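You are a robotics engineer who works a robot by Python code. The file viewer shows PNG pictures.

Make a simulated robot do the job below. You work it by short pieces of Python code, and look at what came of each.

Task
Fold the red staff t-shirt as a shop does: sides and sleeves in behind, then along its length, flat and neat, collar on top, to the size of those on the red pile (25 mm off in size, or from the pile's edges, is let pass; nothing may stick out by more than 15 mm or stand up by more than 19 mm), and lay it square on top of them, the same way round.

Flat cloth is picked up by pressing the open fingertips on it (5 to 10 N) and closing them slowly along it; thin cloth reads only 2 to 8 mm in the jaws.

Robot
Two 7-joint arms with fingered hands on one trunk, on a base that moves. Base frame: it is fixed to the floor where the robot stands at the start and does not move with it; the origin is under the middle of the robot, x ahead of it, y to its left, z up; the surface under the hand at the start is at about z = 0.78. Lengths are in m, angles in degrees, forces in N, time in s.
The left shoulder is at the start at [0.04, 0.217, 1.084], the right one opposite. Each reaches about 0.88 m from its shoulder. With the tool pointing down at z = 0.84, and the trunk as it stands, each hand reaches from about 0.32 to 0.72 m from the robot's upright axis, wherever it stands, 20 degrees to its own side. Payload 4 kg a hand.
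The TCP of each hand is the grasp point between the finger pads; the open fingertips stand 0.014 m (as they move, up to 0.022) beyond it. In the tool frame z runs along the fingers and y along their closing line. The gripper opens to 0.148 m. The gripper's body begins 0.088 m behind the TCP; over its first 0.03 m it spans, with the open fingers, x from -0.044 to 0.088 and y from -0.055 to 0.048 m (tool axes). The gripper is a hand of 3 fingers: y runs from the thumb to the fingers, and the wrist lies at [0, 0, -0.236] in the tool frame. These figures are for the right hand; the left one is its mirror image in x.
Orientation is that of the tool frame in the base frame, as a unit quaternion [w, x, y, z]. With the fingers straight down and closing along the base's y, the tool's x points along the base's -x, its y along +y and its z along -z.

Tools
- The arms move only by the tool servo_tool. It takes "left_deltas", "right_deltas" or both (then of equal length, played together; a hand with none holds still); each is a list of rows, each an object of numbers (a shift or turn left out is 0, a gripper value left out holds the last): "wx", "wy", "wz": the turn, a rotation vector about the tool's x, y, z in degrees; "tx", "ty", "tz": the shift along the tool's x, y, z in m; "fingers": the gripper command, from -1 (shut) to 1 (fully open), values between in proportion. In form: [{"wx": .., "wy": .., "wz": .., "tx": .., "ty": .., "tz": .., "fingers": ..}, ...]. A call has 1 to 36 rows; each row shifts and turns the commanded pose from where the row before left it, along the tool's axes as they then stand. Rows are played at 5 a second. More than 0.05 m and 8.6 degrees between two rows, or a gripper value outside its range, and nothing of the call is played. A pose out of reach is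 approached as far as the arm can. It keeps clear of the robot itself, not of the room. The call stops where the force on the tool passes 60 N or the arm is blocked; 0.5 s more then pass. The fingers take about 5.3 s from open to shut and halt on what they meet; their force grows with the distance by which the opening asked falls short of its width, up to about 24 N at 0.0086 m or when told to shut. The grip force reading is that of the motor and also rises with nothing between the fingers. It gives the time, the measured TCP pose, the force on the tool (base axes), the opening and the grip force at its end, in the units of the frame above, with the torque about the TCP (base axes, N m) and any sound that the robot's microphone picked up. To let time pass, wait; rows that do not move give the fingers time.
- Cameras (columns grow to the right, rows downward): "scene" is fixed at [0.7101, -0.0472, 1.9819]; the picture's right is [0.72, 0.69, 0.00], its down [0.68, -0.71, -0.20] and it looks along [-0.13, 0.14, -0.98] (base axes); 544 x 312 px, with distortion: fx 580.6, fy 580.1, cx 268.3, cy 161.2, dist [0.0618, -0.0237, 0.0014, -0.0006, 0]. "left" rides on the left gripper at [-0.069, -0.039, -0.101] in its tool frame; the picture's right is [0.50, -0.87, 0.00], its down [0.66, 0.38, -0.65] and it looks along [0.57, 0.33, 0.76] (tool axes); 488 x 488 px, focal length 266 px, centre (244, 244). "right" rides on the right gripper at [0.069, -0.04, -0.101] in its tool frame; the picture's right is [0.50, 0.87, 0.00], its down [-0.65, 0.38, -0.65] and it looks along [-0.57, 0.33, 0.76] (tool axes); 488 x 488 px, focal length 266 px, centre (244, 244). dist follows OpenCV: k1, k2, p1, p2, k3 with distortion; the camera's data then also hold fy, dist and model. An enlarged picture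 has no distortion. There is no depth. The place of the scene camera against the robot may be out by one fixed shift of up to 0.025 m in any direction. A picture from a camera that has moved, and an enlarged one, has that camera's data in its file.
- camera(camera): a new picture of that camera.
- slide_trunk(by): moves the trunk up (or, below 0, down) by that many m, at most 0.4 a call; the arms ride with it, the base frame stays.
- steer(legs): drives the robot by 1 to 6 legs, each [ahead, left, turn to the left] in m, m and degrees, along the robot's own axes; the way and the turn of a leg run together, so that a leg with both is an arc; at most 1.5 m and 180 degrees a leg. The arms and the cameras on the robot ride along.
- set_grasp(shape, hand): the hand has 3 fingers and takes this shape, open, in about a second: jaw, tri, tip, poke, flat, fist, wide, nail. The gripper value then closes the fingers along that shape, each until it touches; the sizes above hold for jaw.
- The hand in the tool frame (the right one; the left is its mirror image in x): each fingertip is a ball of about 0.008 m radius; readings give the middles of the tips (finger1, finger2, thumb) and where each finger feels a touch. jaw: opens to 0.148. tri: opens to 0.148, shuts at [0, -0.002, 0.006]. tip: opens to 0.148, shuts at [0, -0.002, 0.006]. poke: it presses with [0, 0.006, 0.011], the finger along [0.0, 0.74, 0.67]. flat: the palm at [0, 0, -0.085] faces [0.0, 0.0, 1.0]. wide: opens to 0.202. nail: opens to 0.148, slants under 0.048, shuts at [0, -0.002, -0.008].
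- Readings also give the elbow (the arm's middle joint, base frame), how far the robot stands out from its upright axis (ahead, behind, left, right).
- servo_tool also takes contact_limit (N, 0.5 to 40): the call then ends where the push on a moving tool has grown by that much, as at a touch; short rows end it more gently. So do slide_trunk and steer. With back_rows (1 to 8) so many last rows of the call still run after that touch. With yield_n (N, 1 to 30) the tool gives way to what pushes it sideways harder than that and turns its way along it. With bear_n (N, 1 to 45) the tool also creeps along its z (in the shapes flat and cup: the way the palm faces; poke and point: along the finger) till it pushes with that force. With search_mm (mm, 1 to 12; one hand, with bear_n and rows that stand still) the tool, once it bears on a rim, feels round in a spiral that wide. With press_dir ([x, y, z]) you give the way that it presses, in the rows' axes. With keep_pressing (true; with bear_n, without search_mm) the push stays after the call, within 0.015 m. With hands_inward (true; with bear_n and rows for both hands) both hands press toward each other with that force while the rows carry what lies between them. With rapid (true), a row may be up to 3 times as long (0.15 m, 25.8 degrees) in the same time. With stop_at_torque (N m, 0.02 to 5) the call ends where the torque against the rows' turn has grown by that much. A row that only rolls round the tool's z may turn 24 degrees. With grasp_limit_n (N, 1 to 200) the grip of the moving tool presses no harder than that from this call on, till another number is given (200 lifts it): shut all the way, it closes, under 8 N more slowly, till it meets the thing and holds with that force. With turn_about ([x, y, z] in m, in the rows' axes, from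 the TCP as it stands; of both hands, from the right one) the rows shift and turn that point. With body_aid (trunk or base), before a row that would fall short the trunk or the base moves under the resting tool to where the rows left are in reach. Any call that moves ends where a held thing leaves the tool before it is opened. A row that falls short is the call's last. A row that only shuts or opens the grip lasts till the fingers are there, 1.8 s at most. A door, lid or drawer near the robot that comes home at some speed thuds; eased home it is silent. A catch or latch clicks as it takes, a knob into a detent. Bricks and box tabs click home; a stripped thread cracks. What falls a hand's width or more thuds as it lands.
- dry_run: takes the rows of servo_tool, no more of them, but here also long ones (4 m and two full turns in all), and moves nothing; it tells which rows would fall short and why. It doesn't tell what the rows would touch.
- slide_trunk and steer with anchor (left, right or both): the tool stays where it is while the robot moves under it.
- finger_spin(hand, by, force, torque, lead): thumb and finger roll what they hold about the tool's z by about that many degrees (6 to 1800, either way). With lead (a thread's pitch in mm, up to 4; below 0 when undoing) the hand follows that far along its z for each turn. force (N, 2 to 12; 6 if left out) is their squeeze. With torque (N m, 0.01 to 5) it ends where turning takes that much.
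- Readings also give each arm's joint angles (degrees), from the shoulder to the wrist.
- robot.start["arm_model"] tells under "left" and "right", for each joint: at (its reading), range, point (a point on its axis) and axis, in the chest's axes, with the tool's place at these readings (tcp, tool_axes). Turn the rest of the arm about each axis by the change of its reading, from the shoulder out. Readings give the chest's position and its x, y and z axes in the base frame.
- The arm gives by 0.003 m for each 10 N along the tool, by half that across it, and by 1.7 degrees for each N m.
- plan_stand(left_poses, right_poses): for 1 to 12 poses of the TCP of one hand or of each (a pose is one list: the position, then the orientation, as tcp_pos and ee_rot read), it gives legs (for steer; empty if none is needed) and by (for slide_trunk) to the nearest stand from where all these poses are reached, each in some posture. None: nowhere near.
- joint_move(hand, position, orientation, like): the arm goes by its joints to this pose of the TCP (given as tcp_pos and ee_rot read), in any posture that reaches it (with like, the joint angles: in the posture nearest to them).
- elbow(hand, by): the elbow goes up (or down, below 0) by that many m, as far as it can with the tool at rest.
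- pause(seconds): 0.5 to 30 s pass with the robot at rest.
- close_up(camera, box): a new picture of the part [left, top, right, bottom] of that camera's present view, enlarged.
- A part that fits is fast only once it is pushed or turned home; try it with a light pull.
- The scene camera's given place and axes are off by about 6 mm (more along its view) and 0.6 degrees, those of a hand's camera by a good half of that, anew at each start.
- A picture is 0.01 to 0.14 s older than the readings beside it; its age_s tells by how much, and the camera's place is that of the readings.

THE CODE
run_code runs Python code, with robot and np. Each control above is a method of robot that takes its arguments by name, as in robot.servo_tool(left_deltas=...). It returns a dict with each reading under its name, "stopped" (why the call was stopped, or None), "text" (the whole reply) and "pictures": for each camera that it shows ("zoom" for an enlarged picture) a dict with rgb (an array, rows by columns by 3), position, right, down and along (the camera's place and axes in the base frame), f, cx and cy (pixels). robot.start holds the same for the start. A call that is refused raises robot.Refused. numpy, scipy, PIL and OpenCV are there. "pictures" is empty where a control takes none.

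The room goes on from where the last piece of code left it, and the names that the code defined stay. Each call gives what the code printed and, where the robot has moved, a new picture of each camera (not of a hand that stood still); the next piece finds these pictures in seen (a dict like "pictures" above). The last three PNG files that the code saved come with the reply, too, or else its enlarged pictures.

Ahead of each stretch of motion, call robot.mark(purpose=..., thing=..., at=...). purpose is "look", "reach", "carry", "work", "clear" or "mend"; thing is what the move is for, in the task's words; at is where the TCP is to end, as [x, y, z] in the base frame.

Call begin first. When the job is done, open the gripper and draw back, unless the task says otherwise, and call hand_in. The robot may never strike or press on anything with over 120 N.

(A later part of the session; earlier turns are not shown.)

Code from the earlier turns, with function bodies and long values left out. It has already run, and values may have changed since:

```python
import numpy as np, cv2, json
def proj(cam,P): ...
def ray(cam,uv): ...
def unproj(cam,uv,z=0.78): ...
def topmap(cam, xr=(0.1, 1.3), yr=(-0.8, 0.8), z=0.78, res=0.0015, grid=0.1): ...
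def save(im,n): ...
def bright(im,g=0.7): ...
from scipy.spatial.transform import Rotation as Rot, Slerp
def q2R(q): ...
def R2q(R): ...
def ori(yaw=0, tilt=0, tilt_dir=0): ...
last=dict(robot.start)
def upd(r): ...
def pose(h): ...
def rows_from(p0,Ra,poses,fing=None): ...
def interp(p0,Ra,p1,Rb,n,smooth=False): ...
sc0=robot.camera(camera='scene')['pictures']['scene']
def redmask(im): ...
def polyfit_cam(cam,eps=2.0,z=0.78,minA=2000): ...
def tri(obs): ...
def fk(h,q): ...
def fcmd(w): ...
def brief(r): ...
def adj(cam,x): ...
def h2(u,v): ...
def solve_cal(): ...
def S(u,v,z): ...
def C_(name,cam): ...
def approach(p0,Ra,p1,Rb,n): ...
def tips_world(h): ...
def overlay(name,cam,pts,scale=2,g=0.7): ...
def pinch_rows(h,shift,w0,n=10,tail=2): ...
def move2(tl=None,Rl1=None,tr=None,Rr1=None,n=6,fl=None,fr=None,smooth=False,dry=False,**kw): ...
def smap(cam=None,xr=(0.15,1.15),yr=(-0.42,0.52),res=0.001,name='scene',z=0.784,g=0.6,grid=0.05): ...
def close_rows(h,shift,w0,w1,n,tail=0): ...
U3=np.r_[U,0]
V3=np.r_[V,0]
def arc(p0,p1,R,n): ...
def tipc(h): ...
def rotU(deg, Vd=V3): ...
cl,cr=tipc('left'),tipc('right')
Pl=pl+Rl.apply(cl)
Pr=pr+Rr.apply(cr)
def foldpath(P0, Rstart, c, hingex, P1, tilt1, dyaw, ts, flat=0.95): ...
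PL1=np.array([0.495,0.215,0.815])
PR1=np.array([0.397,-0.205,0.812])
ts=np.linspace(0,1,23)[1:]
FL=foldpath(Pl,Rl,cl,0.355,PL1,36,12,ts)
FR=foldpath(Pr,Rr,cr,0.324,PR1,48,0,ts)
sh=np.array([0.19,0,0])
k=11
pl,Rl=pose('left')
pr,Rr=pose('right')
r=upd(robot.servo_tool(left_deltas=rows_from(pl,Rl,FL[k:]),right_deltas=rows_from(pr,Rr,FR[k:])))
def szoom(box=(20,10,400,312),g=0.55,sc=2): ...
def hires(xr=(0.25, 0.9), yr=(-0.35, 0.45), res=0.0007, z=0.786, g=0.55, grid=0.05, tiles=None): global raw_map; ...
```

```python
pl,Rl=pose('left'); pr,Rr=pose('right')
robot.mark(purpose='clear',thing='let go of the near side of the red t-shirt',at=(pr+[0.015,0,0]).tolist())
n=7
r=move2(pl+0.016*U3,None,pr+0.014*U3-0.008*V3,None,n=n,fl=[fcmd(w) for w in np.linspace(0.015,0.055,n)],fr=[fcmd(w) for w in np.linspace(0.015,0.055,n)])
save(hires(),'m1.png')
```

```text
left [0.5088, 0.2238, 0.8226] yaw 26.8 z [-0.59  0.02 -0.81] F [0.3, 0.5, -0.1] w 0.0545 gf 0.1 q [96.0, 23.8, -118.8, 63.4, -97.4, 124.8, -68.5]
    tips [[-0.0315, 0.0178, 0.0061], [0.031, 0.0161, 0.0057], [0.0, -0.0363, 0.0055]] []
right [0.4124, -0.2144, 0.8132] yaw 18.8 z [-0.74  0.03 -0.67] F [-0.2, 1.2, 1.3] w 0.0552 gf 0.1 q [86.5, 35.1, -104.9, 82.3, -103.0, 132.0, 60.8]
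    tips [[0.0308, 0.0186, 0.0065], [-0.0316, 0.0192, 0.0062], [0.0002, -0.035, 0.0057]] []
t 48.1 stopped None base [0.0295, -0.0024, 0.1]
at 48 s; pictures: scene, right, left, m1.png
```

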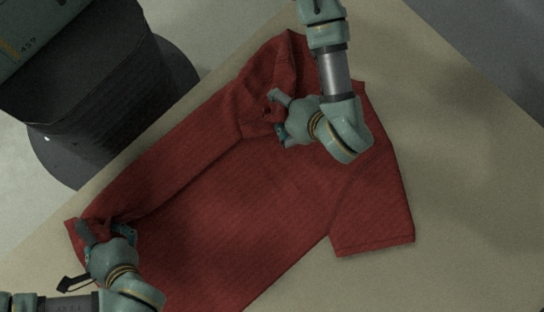

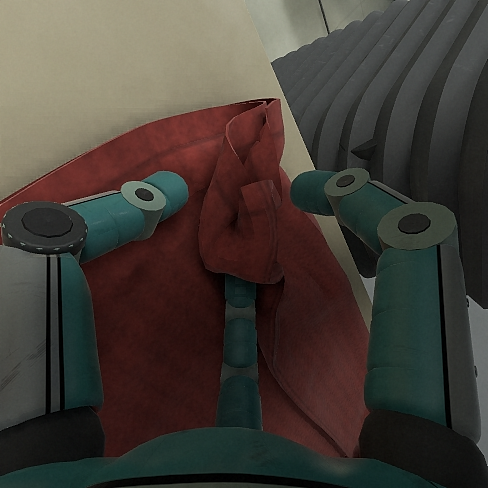

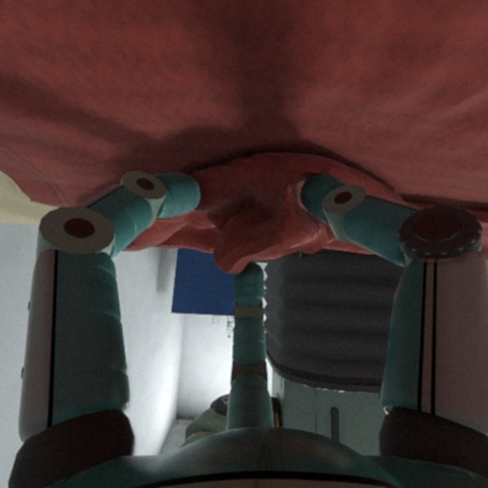

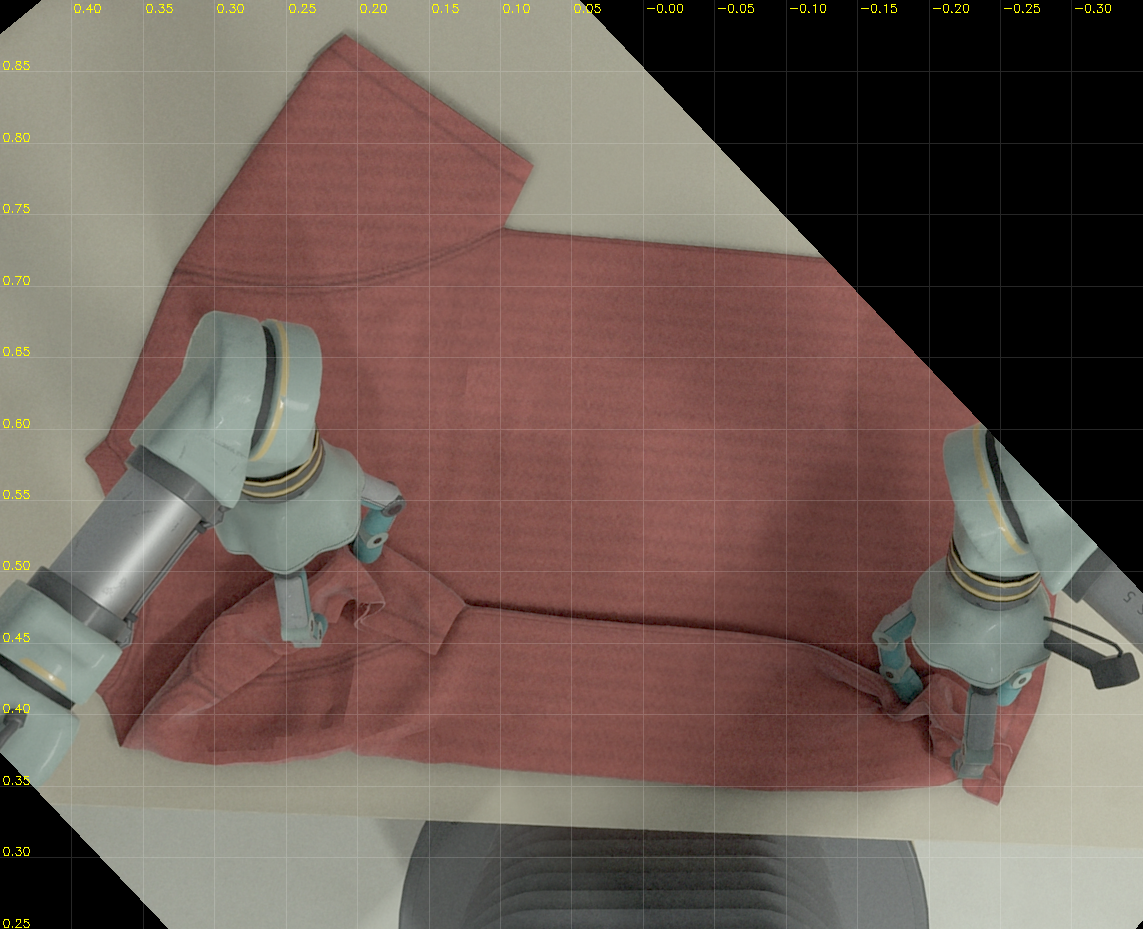

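```python
def chain(h,ways):
    p,R=pose(h); out=[]
    for (q,Rq,n) in ways:
        out+=interp(p,R,np.array(q,float),Rq,n); p,R=np.array(q,float),Rq
    return out
def run2(L=None,Rr_=None,fl=None,fr=None,dry=False,quiet=False,**kw):
    a={}
    if L is not None: a['left_deltas']=rows_from(*pose('left'),L,fl)
    if Rr_ is not None: a['right_deltas']=rows_from(*pose('right'),Rr_,fr)
    if dry: print(robot.dry_run(**a)['text']); return
    r=upd(robot.servo_tool(**a,**kw))
    if not quiet or r['stopped']: brief(r)
    return r
L=chain('left',[([0.535,0.222,0.813],rotU(12)*ori(27),4),([0.615,0.215,0.810],ori(27),8),([0.65,0.235,0.90],ori(35),5)])
Rp=chain('right',[([0.43,-0.235,0.810],rotU(22)*ori(27),4),([0.48,-0.295,0.808],rotU(5)*ori(27),8),([0.54,-0.32,0.90],ori(27),5)])
run2(L,Rp,dry=True)
robot.mark(purpose='clear',thing='brush the corners of the red t-shirt open and draw back',at=[0.54,-0.32,0.90])
r=run2(L,Rp,contact_limit=None) if False else run2(L,Rp)
save(hires(),'m1.png')
```

```text
every row is in reach
left fingertips at the last pose, as now bent (base frame): [[0.665, 0.268, 0.894], [0.615, 0.231, 0.894], [0.67, 0.206, 0.894]]
right fingertips at the last pose, as now bent (base frame): [[0.505, -0.318, 0.894], [0.56, -0.29, 0.894], [0.556, -0.351, 0.894]]
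left [0.6497, 0.2341, 0.9001] yaw 35.0 z [-0.01  0.   -1.  ] F [-0.6, -0.2, 0.2] w 0.0547 gf 0.1 q [103.4, 27.0, -107.8, 62.7, -106.3, 103.1, -54.1]
    tips [[-0.0315, 0.0178, 0.0061], [0.0312, 0.018, 0.0064], [0.0, -0.0363, 0.0055]] []
right [0.5408, -0.32, 0.8995] yaw 27.2 z [-0.01  0.   -1.  ] F [0.3, -0.2, 0.0] w 0.0545 gf 0.0 q [99.5, 52.5, -94.5, 94.4, -121.0, 113.3, 67.6]
    tips [[0.0308, 0.0186, 0.0065], [-0.0303, 0.0178, 0.0065], [0.0002, -0.035, 0.0057]] []
t 52.1 stopped None base [0.0295, -0.0024, 0.1]
at 52 s; pictures: scene, right, left, m1.png
```

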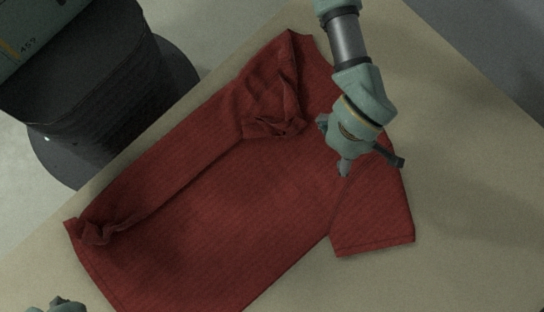

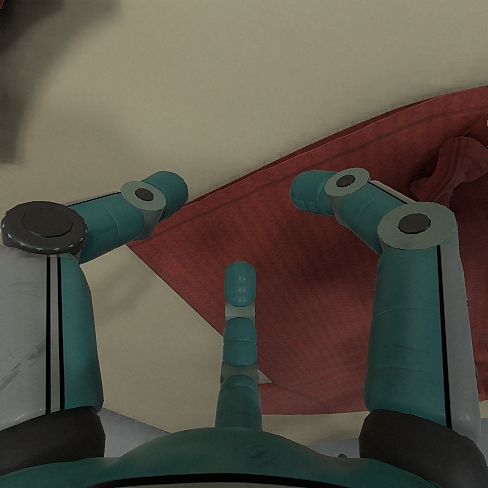

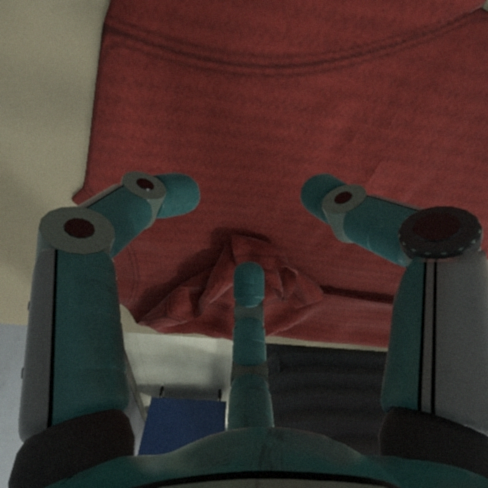

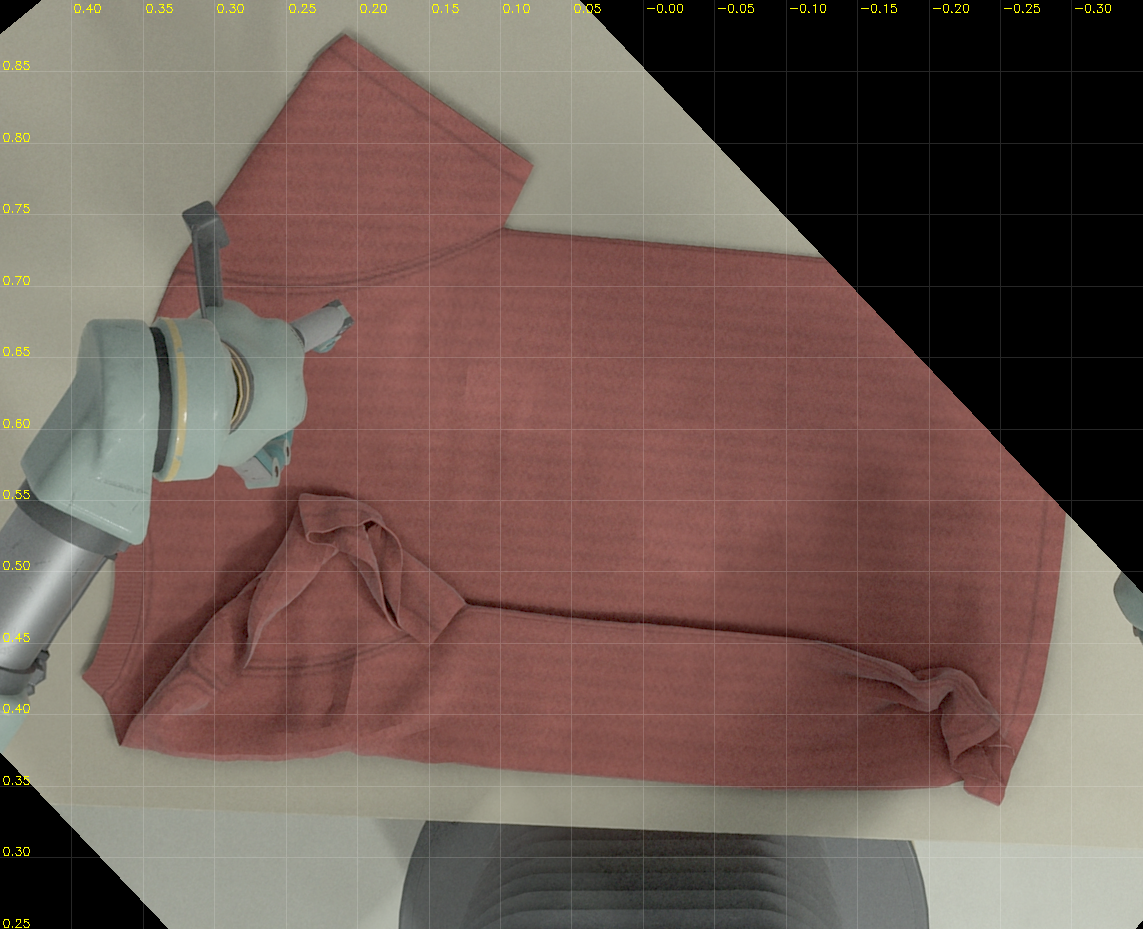

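```python
save(hires(xr=(0.33,0.63),yr=(0.08,0.42),res=0.00035,grid=0.02,tiles=[(215,15,325,85),(215,75,325,145)],g=0.5),'m1.png')
save(hires(xr=(0.30,0.52),yr=(-0.32,-0.08),res=0.00028,grid=0.02,tiles=[(50,195,150,260),(90,170,190,235)],g=0.5),'m2.png')
a=robot.close_up(camera='left',box=[120,190,340,410])['pictures']['zoom']; b=robot.close_up(camera='right',box=[368,90,488,210])['pictures']['zoom']
save(np.hstack([bright(i['rgb'],0.5) for i in (a,b)]),'z1.png')
```

```text
at 52 s; pictures: m1.png, m2.png, z1.png
```

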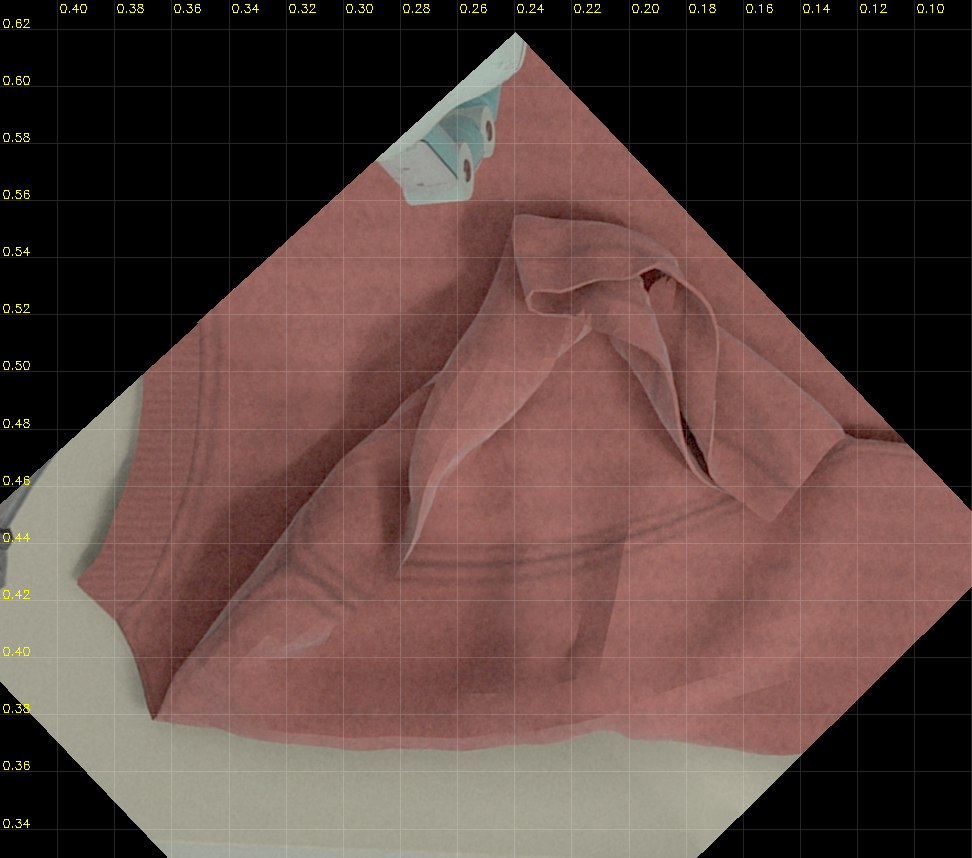

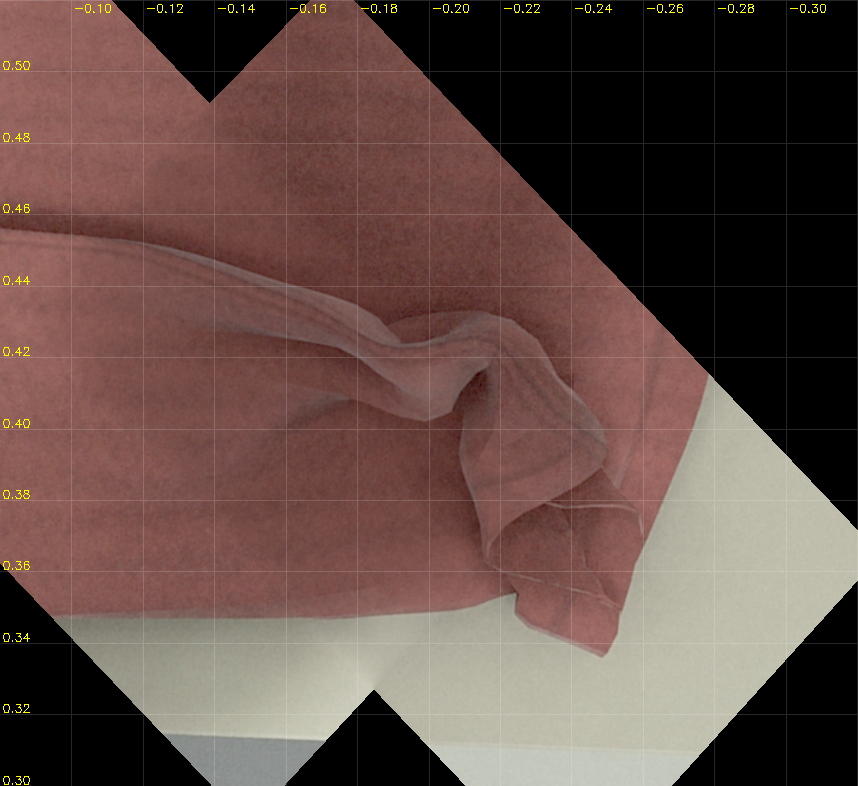

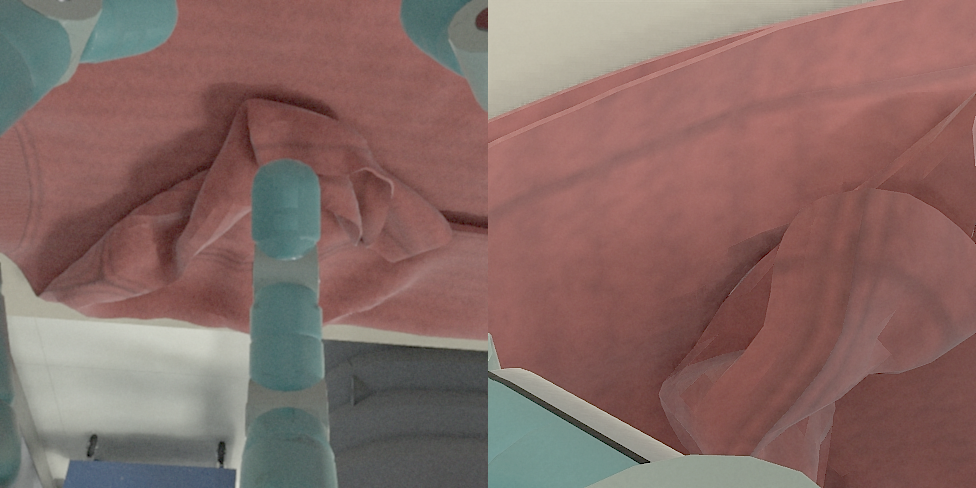

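```python
SC=C_('scene',sc0)
def tri_map(xy,name,cam,uv,z=0.786):
    u=proj(SC,np.array([xy[0],xy[1],z]))
    X,e=tri([(SC,u),(C_(name,cam),uv)]); return np.round(X,4),[list(i) for i in e]
for n_,xy,uv in [('A',(0.555,0.240),(246,101)),('B',(0.431,0.280),(177,278)),('C',(0.448,0.150),(400,261)),('D',(0.478,0.124),(451,240)),('sh',(0.378,0.367),(38,297)),('loop',(0.533,0.193),(360,172))]:
    print(n_,tri_map(xy,'left',a,uv))
for n_,xy,uv in [('tipcorner',(0.364,-0.216),(488-10,60)),('hemtop',(0.394,-0.249),(858-488,190)),('bulge',(0.432,-0.213),(665-488,395))]:
    print(n_,tri_map(xy,'right',b,uv))
```

```text
A (array([0.5554, 0.2395, 0.7919]), [[np.float64(0.2), np.float64(-0.4)], [np.float64(2.0), np.float64(-0.7)]])
B (array([0.4367, 0.273 , 0.8099]), [[np.float64(-0.1), np.float64(0.1)], [np.float64(-0.7), np.float64(0.2)]])
C (array([0.4517, 0.147 , 0.8015]), [[np.float64(-0.1), np.float64(0.2)], [np.float64(-0.8), np.float64(0.4)]])
D (array([0.4802, 0.1234, 0.805 ]), [[np.float64(0.2), np.float64(-1.2)], [np.float64(4.2), np.float64(-2.3)]])
sh (array([0.3795, 0.3654, 0.7912]), [[np.float64(0.1), np.float64(-0.1)], [np.float64(0.3), np.float64(-0.0)]])
loop (array([0.5376, 0.1869, 0.8161]), [[np.float64(0.0), np.float64(0.0)], [np.float64(-0.2), np.float64(0.1)]])
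tipcorner (array([ 0.3519, -0.2219,  0.7477]), [[np.float64(-0.4), np.float64(-0.2)], [np.float64(-5.1), np.float64(3.2)]])
hemtop (array([ 0.4003, -0.2454,  0.805 ]), [[np.float64(0.5), np.float64(0.3)], [np.float64(7.6), np.float64(-3.8)]])
bulge (array([ 0.4345, -0.2118,  0.7943]), [[np.float64(0.2), np.float64(0.2)], [np.float64(2.7), np.float64(-0.9)]])
at 52 s; pictures: none, as the robot has not moved
```

```python
def curve(h,pts,n_each):
    # pts: list of (pos,R); straight pieces
    return chain(h,[(p,R,n) for (p,R),n in zip(pts,n_each)])
L=chain('left',[([0.47,0.22,0.86],ori(27),6),([0.442,0.217,0.835],ori(27),2),([0.442,0.217,0.807],ori(27),3),([0.52,0.213,0.806],ori(27),12),([0.67,0.21,0.805],ori(27),10),([0.68,0.22,0.87],ori(27),3)])
fl=[fcmd(0.008)]*11+[fcmd(w) for w in np.linspace(0.008,0.125,12)]+[fcmd(0.135)]*13
Rp=chain('right',[([0.395,-0.19,0.865],ori(27),6),([0.374,-0.172,0.838],ori(27),2),([0.374,-0.172,0.808],ori(27),3),([0.42,-0.225,0.806],ori(27),12),([0.49,-0.29,0.804],ori(27),10),([0.52,-0.31,0.87],ori(27),3)])
fr=[fcmd(0.008)]*11+[fcmd(w) for w in np.linspace(0.008,0.03,12)]+[fcmd(0.03)]*13
run2(L,Rp,dry=True)
robot.mark(purpose='work',thing='smooth the sleeve and hem corner of the red t-shirt',at=[0.49,-0.29,0.804])
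r=run2(L,Rp,fl,fr)
save(hires(),'m1.png')
```

```text
every row is in reach
left fingertips at the last pose, as now bent (base frame): [[0.699, 0.251, 0.864], [0.643, 0.223, 0.864], [0.695, 0.189, 0.864]]
right fingertips at the last pose, as now bent (base frame): [[0.484, -0.309, 0.864], [0.54, -0.28, 0.864], [0.536, -0.342, 0.864]]
left [0.6789, 0.2208, 0.8702] yaw 26.7 z [ 0.  0. -1.] F [0.4, -0.2, 0.1] w 0.1355 gf 0.0 q [99.3, 21.0, -108.3, 51.3, -105.1, 100.5, -66.4]
    tips [[-0.0645, 0.038, 0.0058], [0.066, 0.0381, 0.0055], [-0.0002, -0.076, 0.0053]] []
right [0.5202, -0.3101, 0.8698] yaw 27.1 z [-0. -0. -1.] F [-0.2, -0.3, -0.4] w 0.0311 gf 0.1 q [95.4, 54.4, -93.1, 101.4, -122.7, 110.3, 74.3]
    tips [[0.0196, 0.0124, 0.0056], [-0.0198, 0.0126, 0.0059], [-0.0003, -0.0224, 0.0052]] []
t 60.7 stopped None base [0.0295, -0.0024, 0.1]
at 61 s; pictures: scene, right, left, m1.png
```

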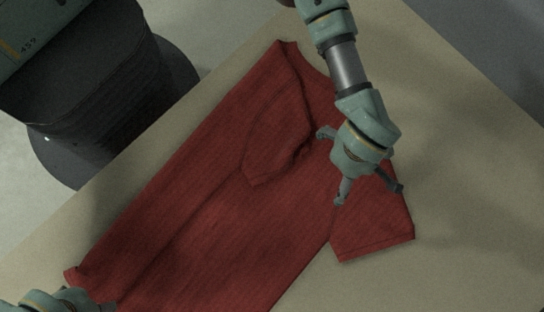

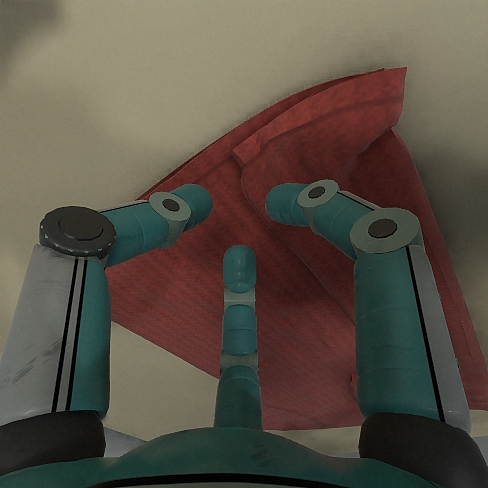

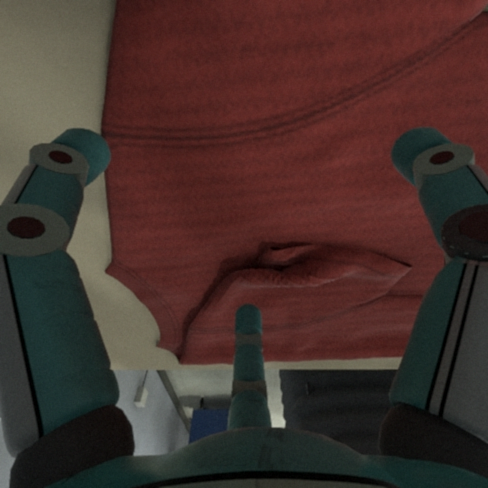

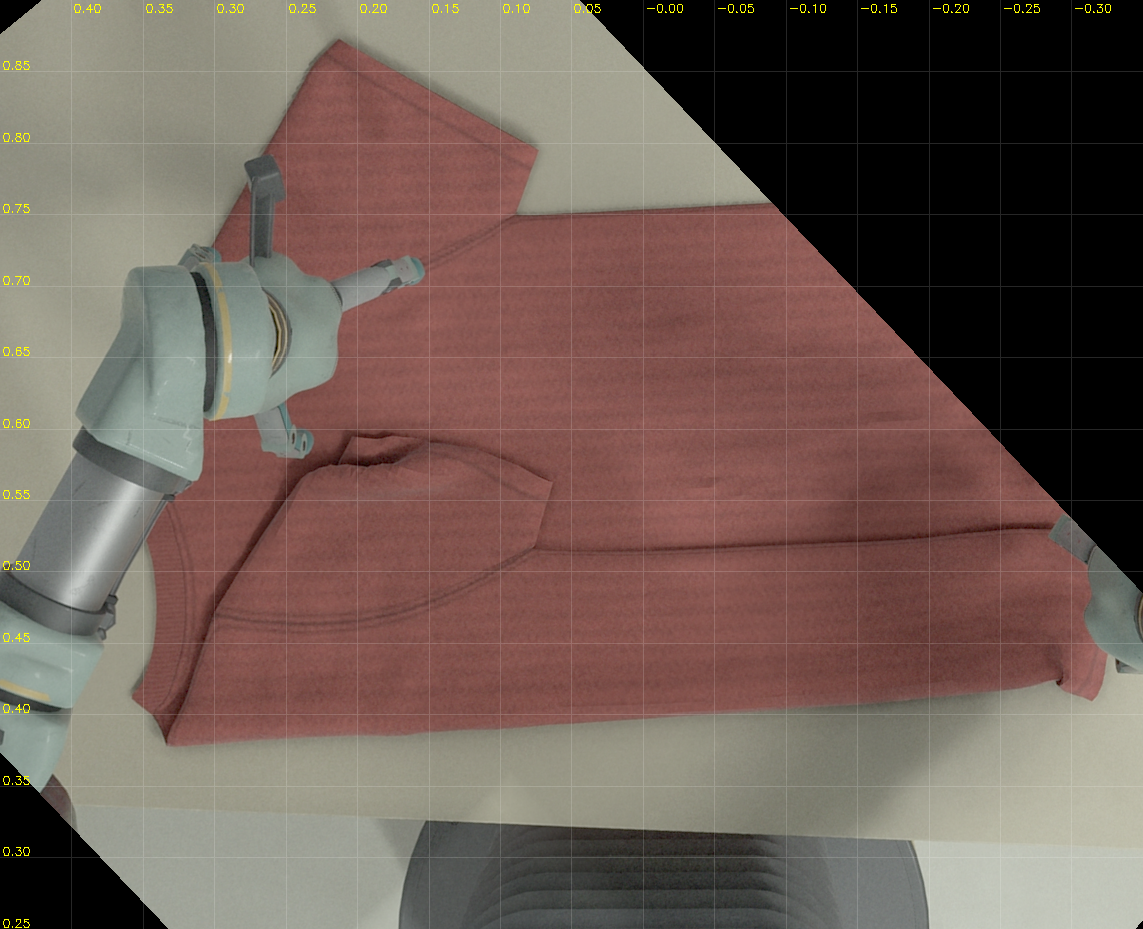

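```python
def hmap(h,xr,yr,res=0.0005,z=0.787,g=0.55,grid=0.02,box=None):
    cam=robot.camera(camera=h)['pictures'][h] if box is None else robot.close_up(camera=h,box=box)['pictures']['zoom']
    return bright(topmap(C_(h,cam),xr=xr,yr=yr,res=res,z=z,grid=grid),g)
save(hmap('right',(0.36,0.85),(-0.42,0.0),res=0.0005),'m1.png')
save(hmap('left',(0.33,0.75),(0.0,0.42),res=0.0005),'m2.png')
b=robot.close_up(camera='right',box=[220,40,440,260])['pictures']['zoom']
a=robot.close_up(camera='left',box=[200,180,420,400])['pictures']['zoom']
save(np.hstack([bright(i['rgb'],0.5) for i in (a,b)]),'z1.png')
```

```text
at 61 s; pictures: m1.png, m2.png, z1.png
```

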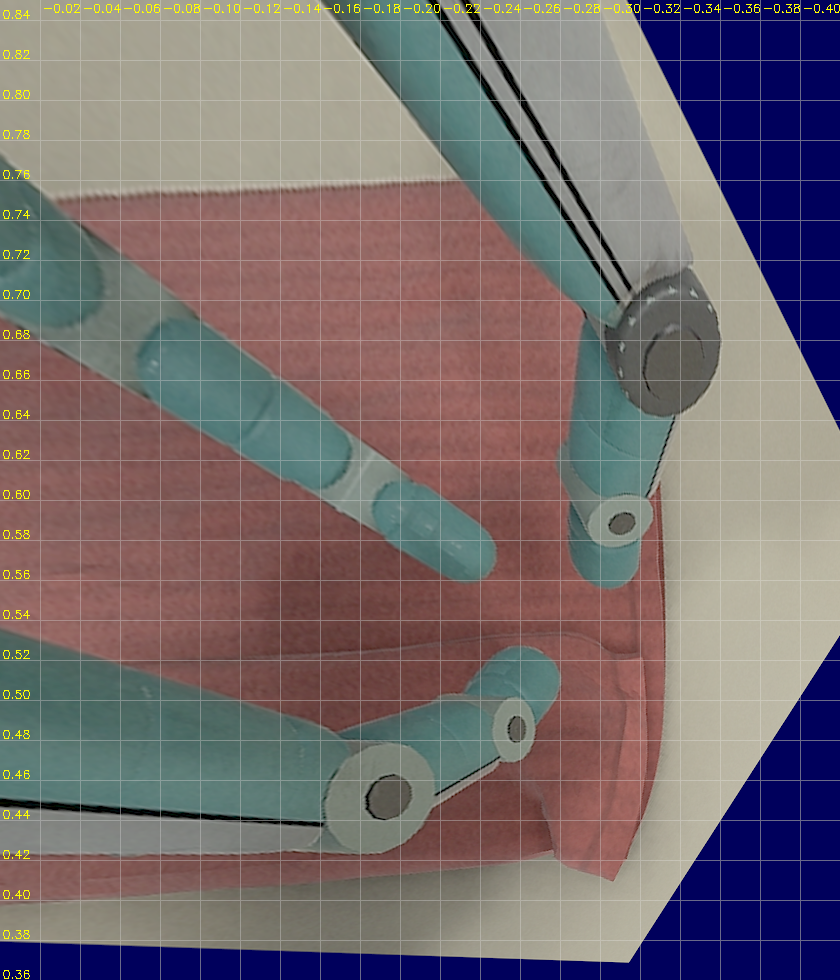

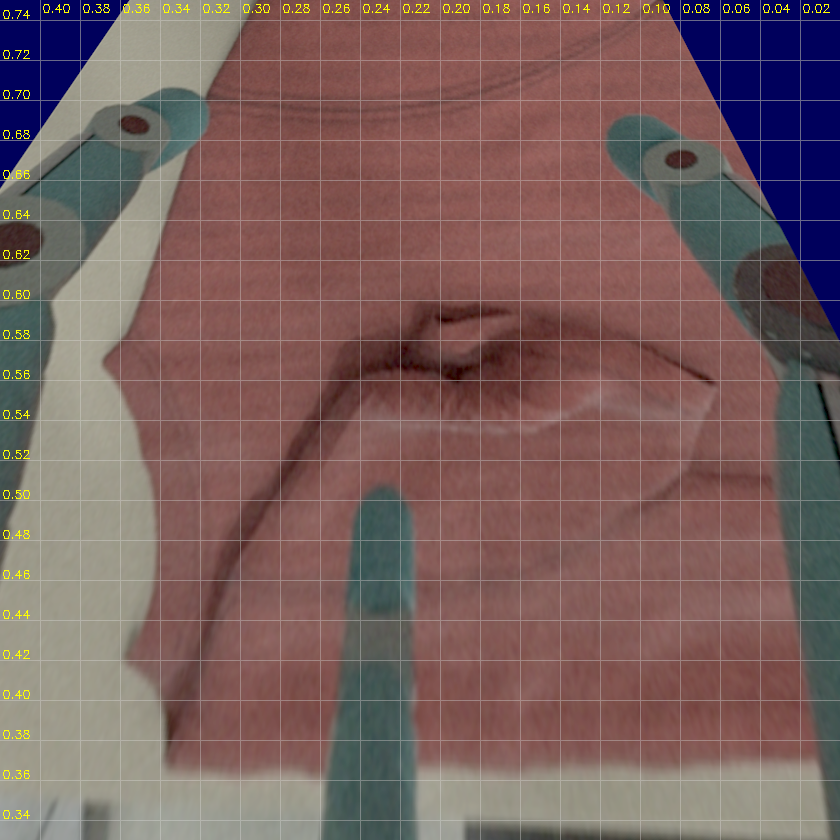

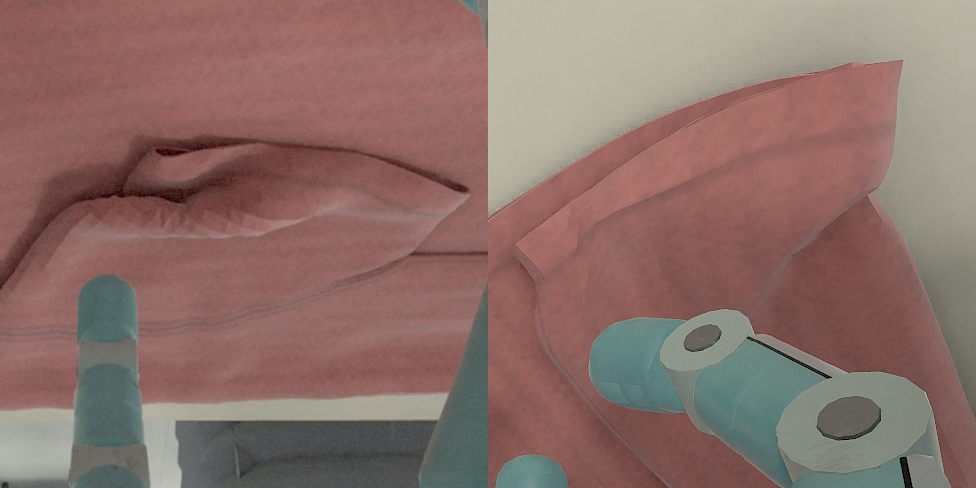

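```python
def go2(tl=None,Rl1=None,tr=None,Rr1=None,n=10,wl=None,wr=None,hop=0.0,dry=False,quiet=True):
    # flowing approach: sideways early, down late
    def path(h,t1,R1):
        p0,Ra=pose(h); t1=np.array(t1,float); sl=Slerp([0,1],Rot.concatenate([Ra,R1])); out=[]
        for i in range(1,n+1):
            t=i/n; a=min(1,t*1.2); a=0.5*a+0.5*(3*a*a-2*a**3); b=t**2.0
            p=p0+(t1-p0)*np.array([a,a,b if t1[2]<p0[2] else 1-(1-t)**2]); p[2]+=hop*np.sin(np.pi*t**0.7)
            out.append((p,sl(a)))
        return out
    return run2(path('left',tl,Rl1) if tl is not None else None, path('right',tr,Rr1) if tr is not None else None,
                None if wl is None else fcmd(wl),None if wr is None else fcmd(wr),dry=dry,quiet=quiet)
def slide_rows(h,d,dyaw=0,n=10,pre=0,w=None):
    p,R=pose(h); ps=interp(p,R,p+np.r_[d[0],d[1],0],Rot.from_euler('z',dyaw,degrees=True)*R,n)
    f=None if w is None else [fcmd(x) for x in np.linspace(w[0],w[1],n+1)[1:]]
    return [{}]*pre+rows_from(p,R,ps,f)
go2([0.625,-0.02,0.808],ori(27),[0.485,-0.320,0.814],ori(2),n=11,wl=0.12,wr=0.053,dry=True)
robot.mark(purpose='mend',thing='draw the hem end of the red t-shirt back and set the fold',at=[0.375,-0.34,0.80])
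r=go2([0.625,-0.02,0.808],ori(27),[0.485,-0.320,0.814],ori(2),n=11,wl=0.12,wr=0.053)
r=upd(robot.servo_tool(left_deltas=[dict(tz=0.002)]*2+[{}]*3,right_deltas=[dict(tz=0.002)]*2+[{}]*3,bear_n=4)); brief(r)
```

```text
every row is in reach
left fingertips at the last pose, as now bent (base frame): [[0.667, 0.043, 0.802], [0.55, -0.017, 0.802], [0.661, -0.088, 0.803]]
right fingertips at the last pose, as now bent (base frame): [[0.465, -0.309, 0.808], [0.505, -0.308, 0.808], [0.486, -0.343, 0.808]]
left [0.6257, -0.0209, 0.7962] yaw 27.2 z [ 0.  0. -1.] F [-0.2, 0.5, 2.0] w 0.1184 gf 0.1 q [91.4, -2.1, -105.5, 51.7, -107.7, 94.0, -38.5]
    tips [[-0.058, 0.0342, 0.0059], [0.0592, 0.0342, 0.0064], [-0.0001, -0.068, 0.0056]] []
right [0.4853, -0.3208, 0.8034] yaw 1.9 z [ 0.  0. -1.] F [0.3, -0.4, 0.6] w 0.0534 gf 0.1 q [83.6, 59.5, -89.0, 109.0, -127.8, 104.6, 104.9]
    tips [[0.0309, 0.0164, 0.0063], [-0.0305, 0.0171, 0.0064], [0.0, -0.0339, 0.006]] []
t 64.8 stopped None base [0.0295, -0.0024, 0.1]
at 65 s; pictures: scene, right, left
```

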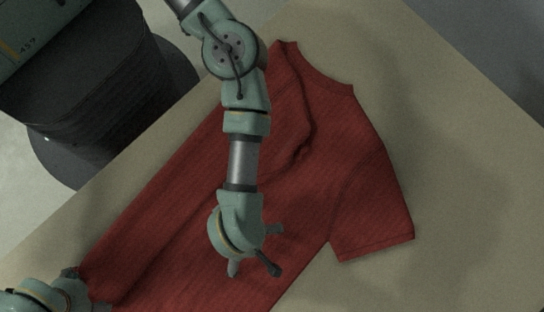

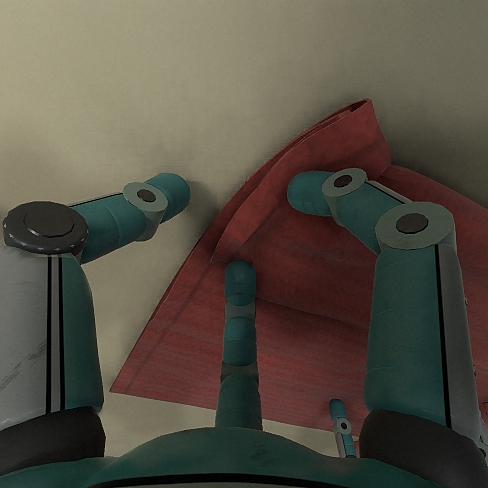

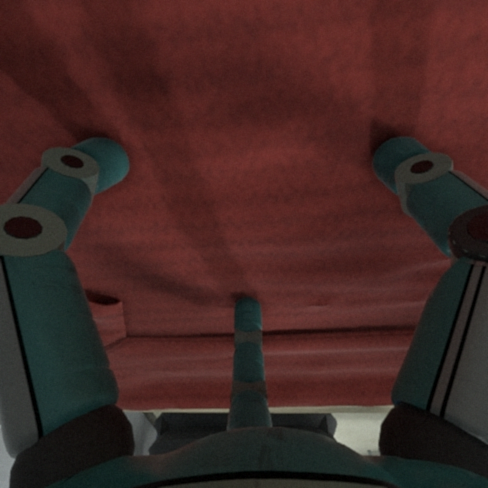

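```python
Lr=slide_rows('left',(-0.022,-0.006),-3.3,n=12,pre=2)
p,R=pose('right')
ps=[(p+np.array([-0.085*(i/12),-0.02*min(1,i/6),0]),Rot.from_euler('z',-3.3*i/12,degrees=True)*R) for i in range(1,13)]
Rw=[{}]*2+rows_from(p,R,ps)
r=upd(robot.servo_tool(left_deltas=Lr,right_deltas=Rw,bear_n=4)); brief(r)
save(hires(),'m1.png')
save(hmap('right',(0.30,0.80),(-0.42,0.0),res=0.0005),'m2.png')
```

```text
left [0.6032, -0.0274, 0.7959] yaw 24.2 z [-0. -0. -1.] F [0.8, -1.0, 4.0] w 0.1189 gf 0.0 q [91.9, -0.3, -105.2, 59.4, -108.2, 93.1, -35.4]
    tips [[-0.058, 0.0342, 0.0059], [0.0589, 0.0354, 0.0056], [-0.0005, -0.0681, 0.0047]] []
right [0.4009, -0.3401, 0.7989] yaw -1.4 z [ 0.01  0.01 -1.  ] F [2.1, 0.8, 3.7] w 0.0531 gf 0.1 q [79.7, 71.4, -87.3, 125.9, -129.5, 103.4, 113.9]
    tips [[0.0309, 0.0164, 0.0063], [-0.0297, 0.0171, 0.0059], [0.0, -0.0339, 0.006]] []
t 68.2 stopped None base [0.0295, -0.0024, 0.1]
at 68 s; pictures: scene, right, left, m1.png, m2.png
```

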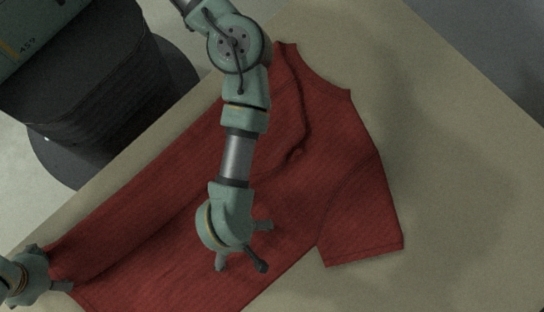

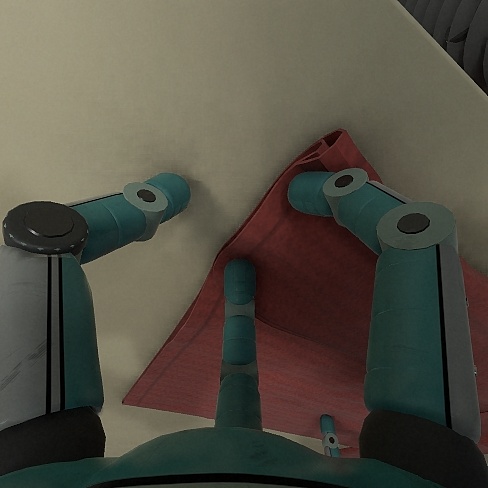

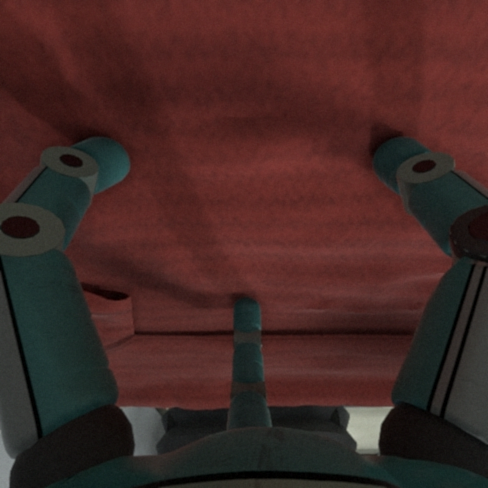

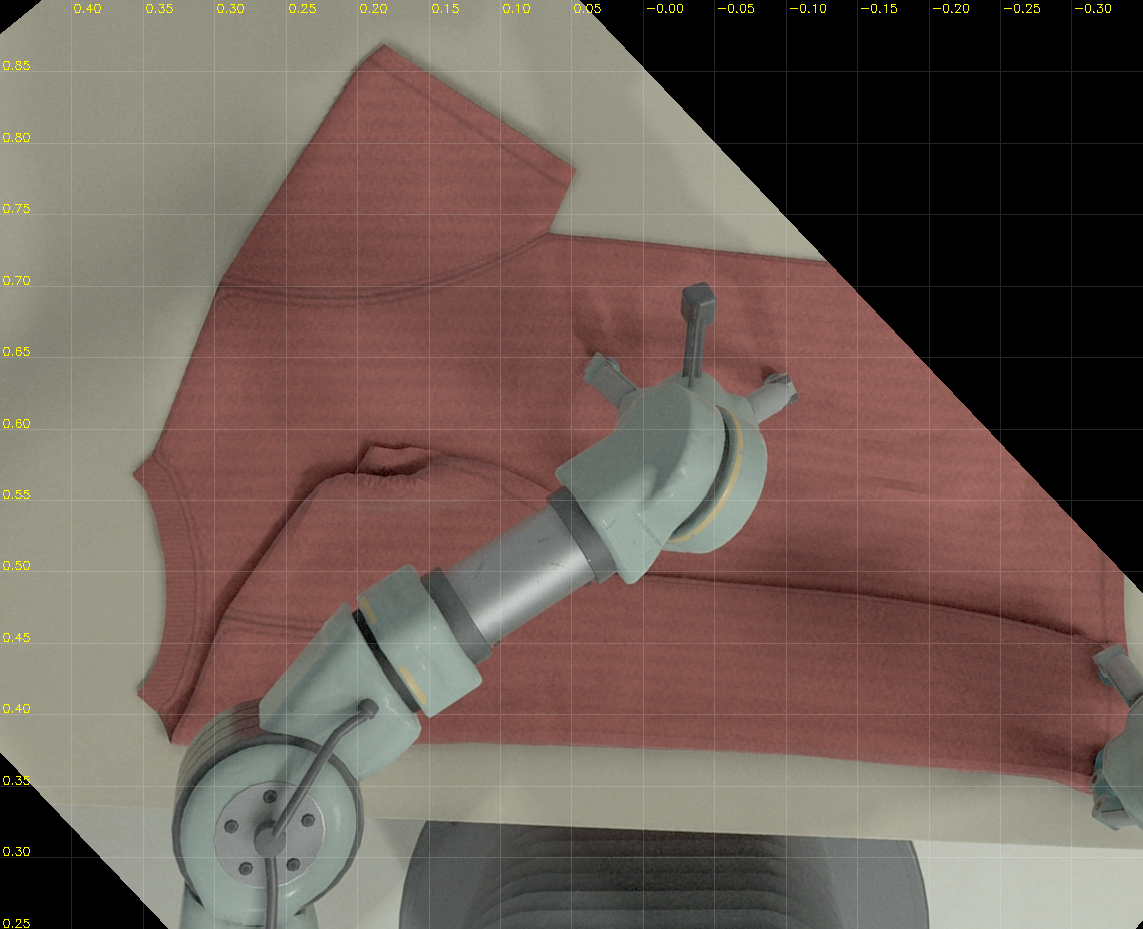

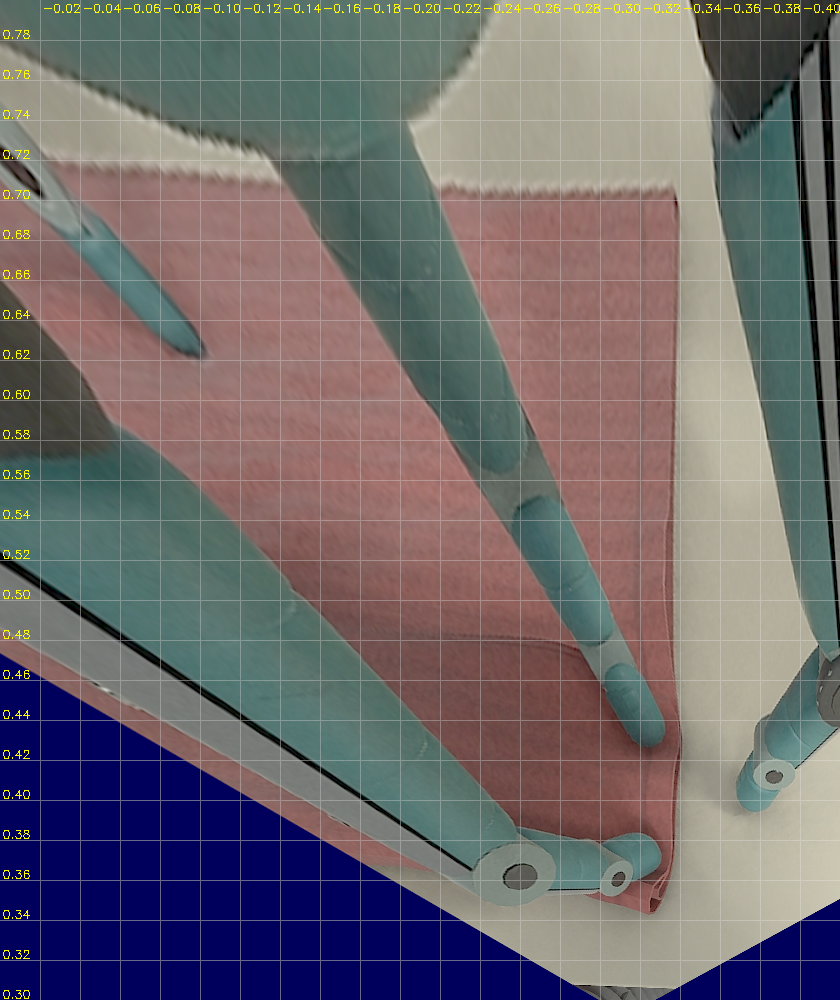

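```python
brief(last)
b=robot.close_up(camera='right',box=[270,110,390,230])['pictures']['zoom']
c=robot.close_up(camera='right',box=[110,170,350,410])['pictures']['zoom']
save(np.hstack([bright(i['rgb'],0.5) for i in (b,c)]),'z1.png')
a=robot.close_up(camera='left',box=[80,250,280,450])['pictures']['zoom']
a2=robot.close_up(camera='left',box=[220,250,420,450])['pictures']['zoom']
save(np.hstack([bright(i['rgb'],0.5) for i in (a,a2)]),'z2.png')
```

```text
left [0.6032, -0.0274, 0.7959] yaw 24.2 z [-0. -0. -1.] F [0.8, -1.0, 4.0] w 0.1189 gf 0.0 q [91.9, -0.3, -105.2, 59.4, -108.2, 93.1, -35.4]
    tips [[-0.058, 0.0342, 0.0059], [0.0589, 0.0354, 0.0056], [-0.0005, -0.0681, 0.0047]] []
right [0.4009, -0.3401, 0.7989] yaw -1.4 z [ 0.01  0.01 -1.  ] F [2.1, 0.8, 3.7] w 0.0531 gf 0.1 q [79.7, 71.4, -87.3, 125.9, -129.5, 103.4, 113.9]
    tips [[0.0309, 0.0164, 0.0063], [-0.0297, 0.0171, 0.0059], [0.0, -0.0339, 0.006]] []
t 68.2 stopped None base [0.0295, -0.0024, 0.1]
at 68 s; pictures: z1.png, z2.png
```

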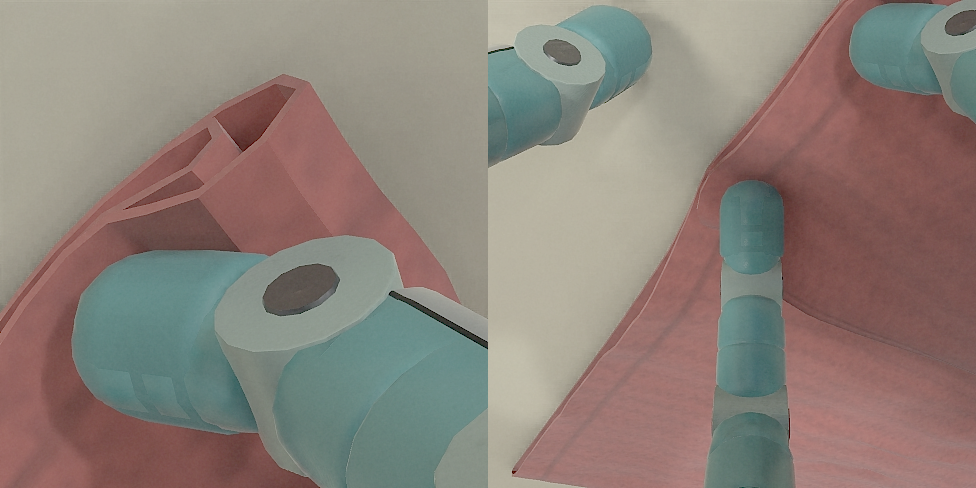

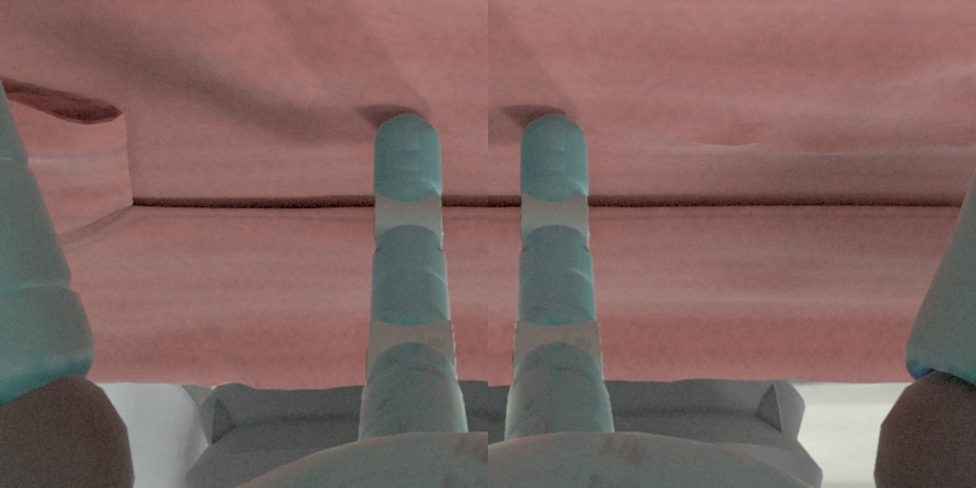

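```python
def spline(h,ways,n):
    # smooth path through waypoints (pos,R), even speed with soft ends
    from scipy.interpolate import PchipInterpolator
    p0,Ra=pose(h); P=np.array([p0]+[np.array(w[0],float) for w in ways]); Rs=Rot.concatenate([Ra]+[w[1] for w in ways])
    d=np.linalg.norm(np.diff(P,axis=0),axis=1)+0.003*np.degrees((Rs[:-1].inv()*Rs[1:]).magnitude())+1e-4
    sK=np.r_[0,np.cumsum(d)]/d.sum(); f=PchipInterpolator(sK,P); sl=Slerp(sK,Rs); out=[]
    for i in range(1,n+1):
        t=i/n; t=min(1.0,0.6*t+0.4*(3*t*t-2*t**3)); out.append((f(t),sl(t)))
    return out
L=spline('left',[([0.59,-0.03,0.835],ori(24)),([0.42,-0.09,0.85],ori(25)),([0.366,-0.215,0.835],ori(25)),([0.364,-0.218,0.812],ori(25))],14)
Rp=spline('right',[([0.41,-0.345,0.835],ori(-1)),([0.59,-0.33,0.85],ori(-1)),([0.618,-0.225,0.83],ori(-1)),([0.62,-0.22,0.808],ori(-1))],14)
print([round(float(np.linalg.norm(a[0]-b[0])),3) for a,b in zip(L,Rp)])
run2(L+[(L[-1][0]+[-0.05,0,-0.012],ori(25))],Rp+[Rp[-1]],dry=True)
```

```text
[0.37, 0.363, 0.347, 0.321, 0.296, 0.282, 0.285, 0.292, 0.283, 0.259, 0.246, 0.248, 0.253, 0.256]
every row is in reach
left fingertips at the last pose, as now bent (base frame): [[0.353, -0.16, 0.793], [0.245, -0.208, 0.792], [0.342, -0.277, 0.792]]
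right fingertips at the last pose, as now bent (base frame): [[0.59, -0.203, 0.8], [0.649, -0.204, 0.8], [0.619, -0.254, 0.8]]
at 68 s; pictures: scene
```

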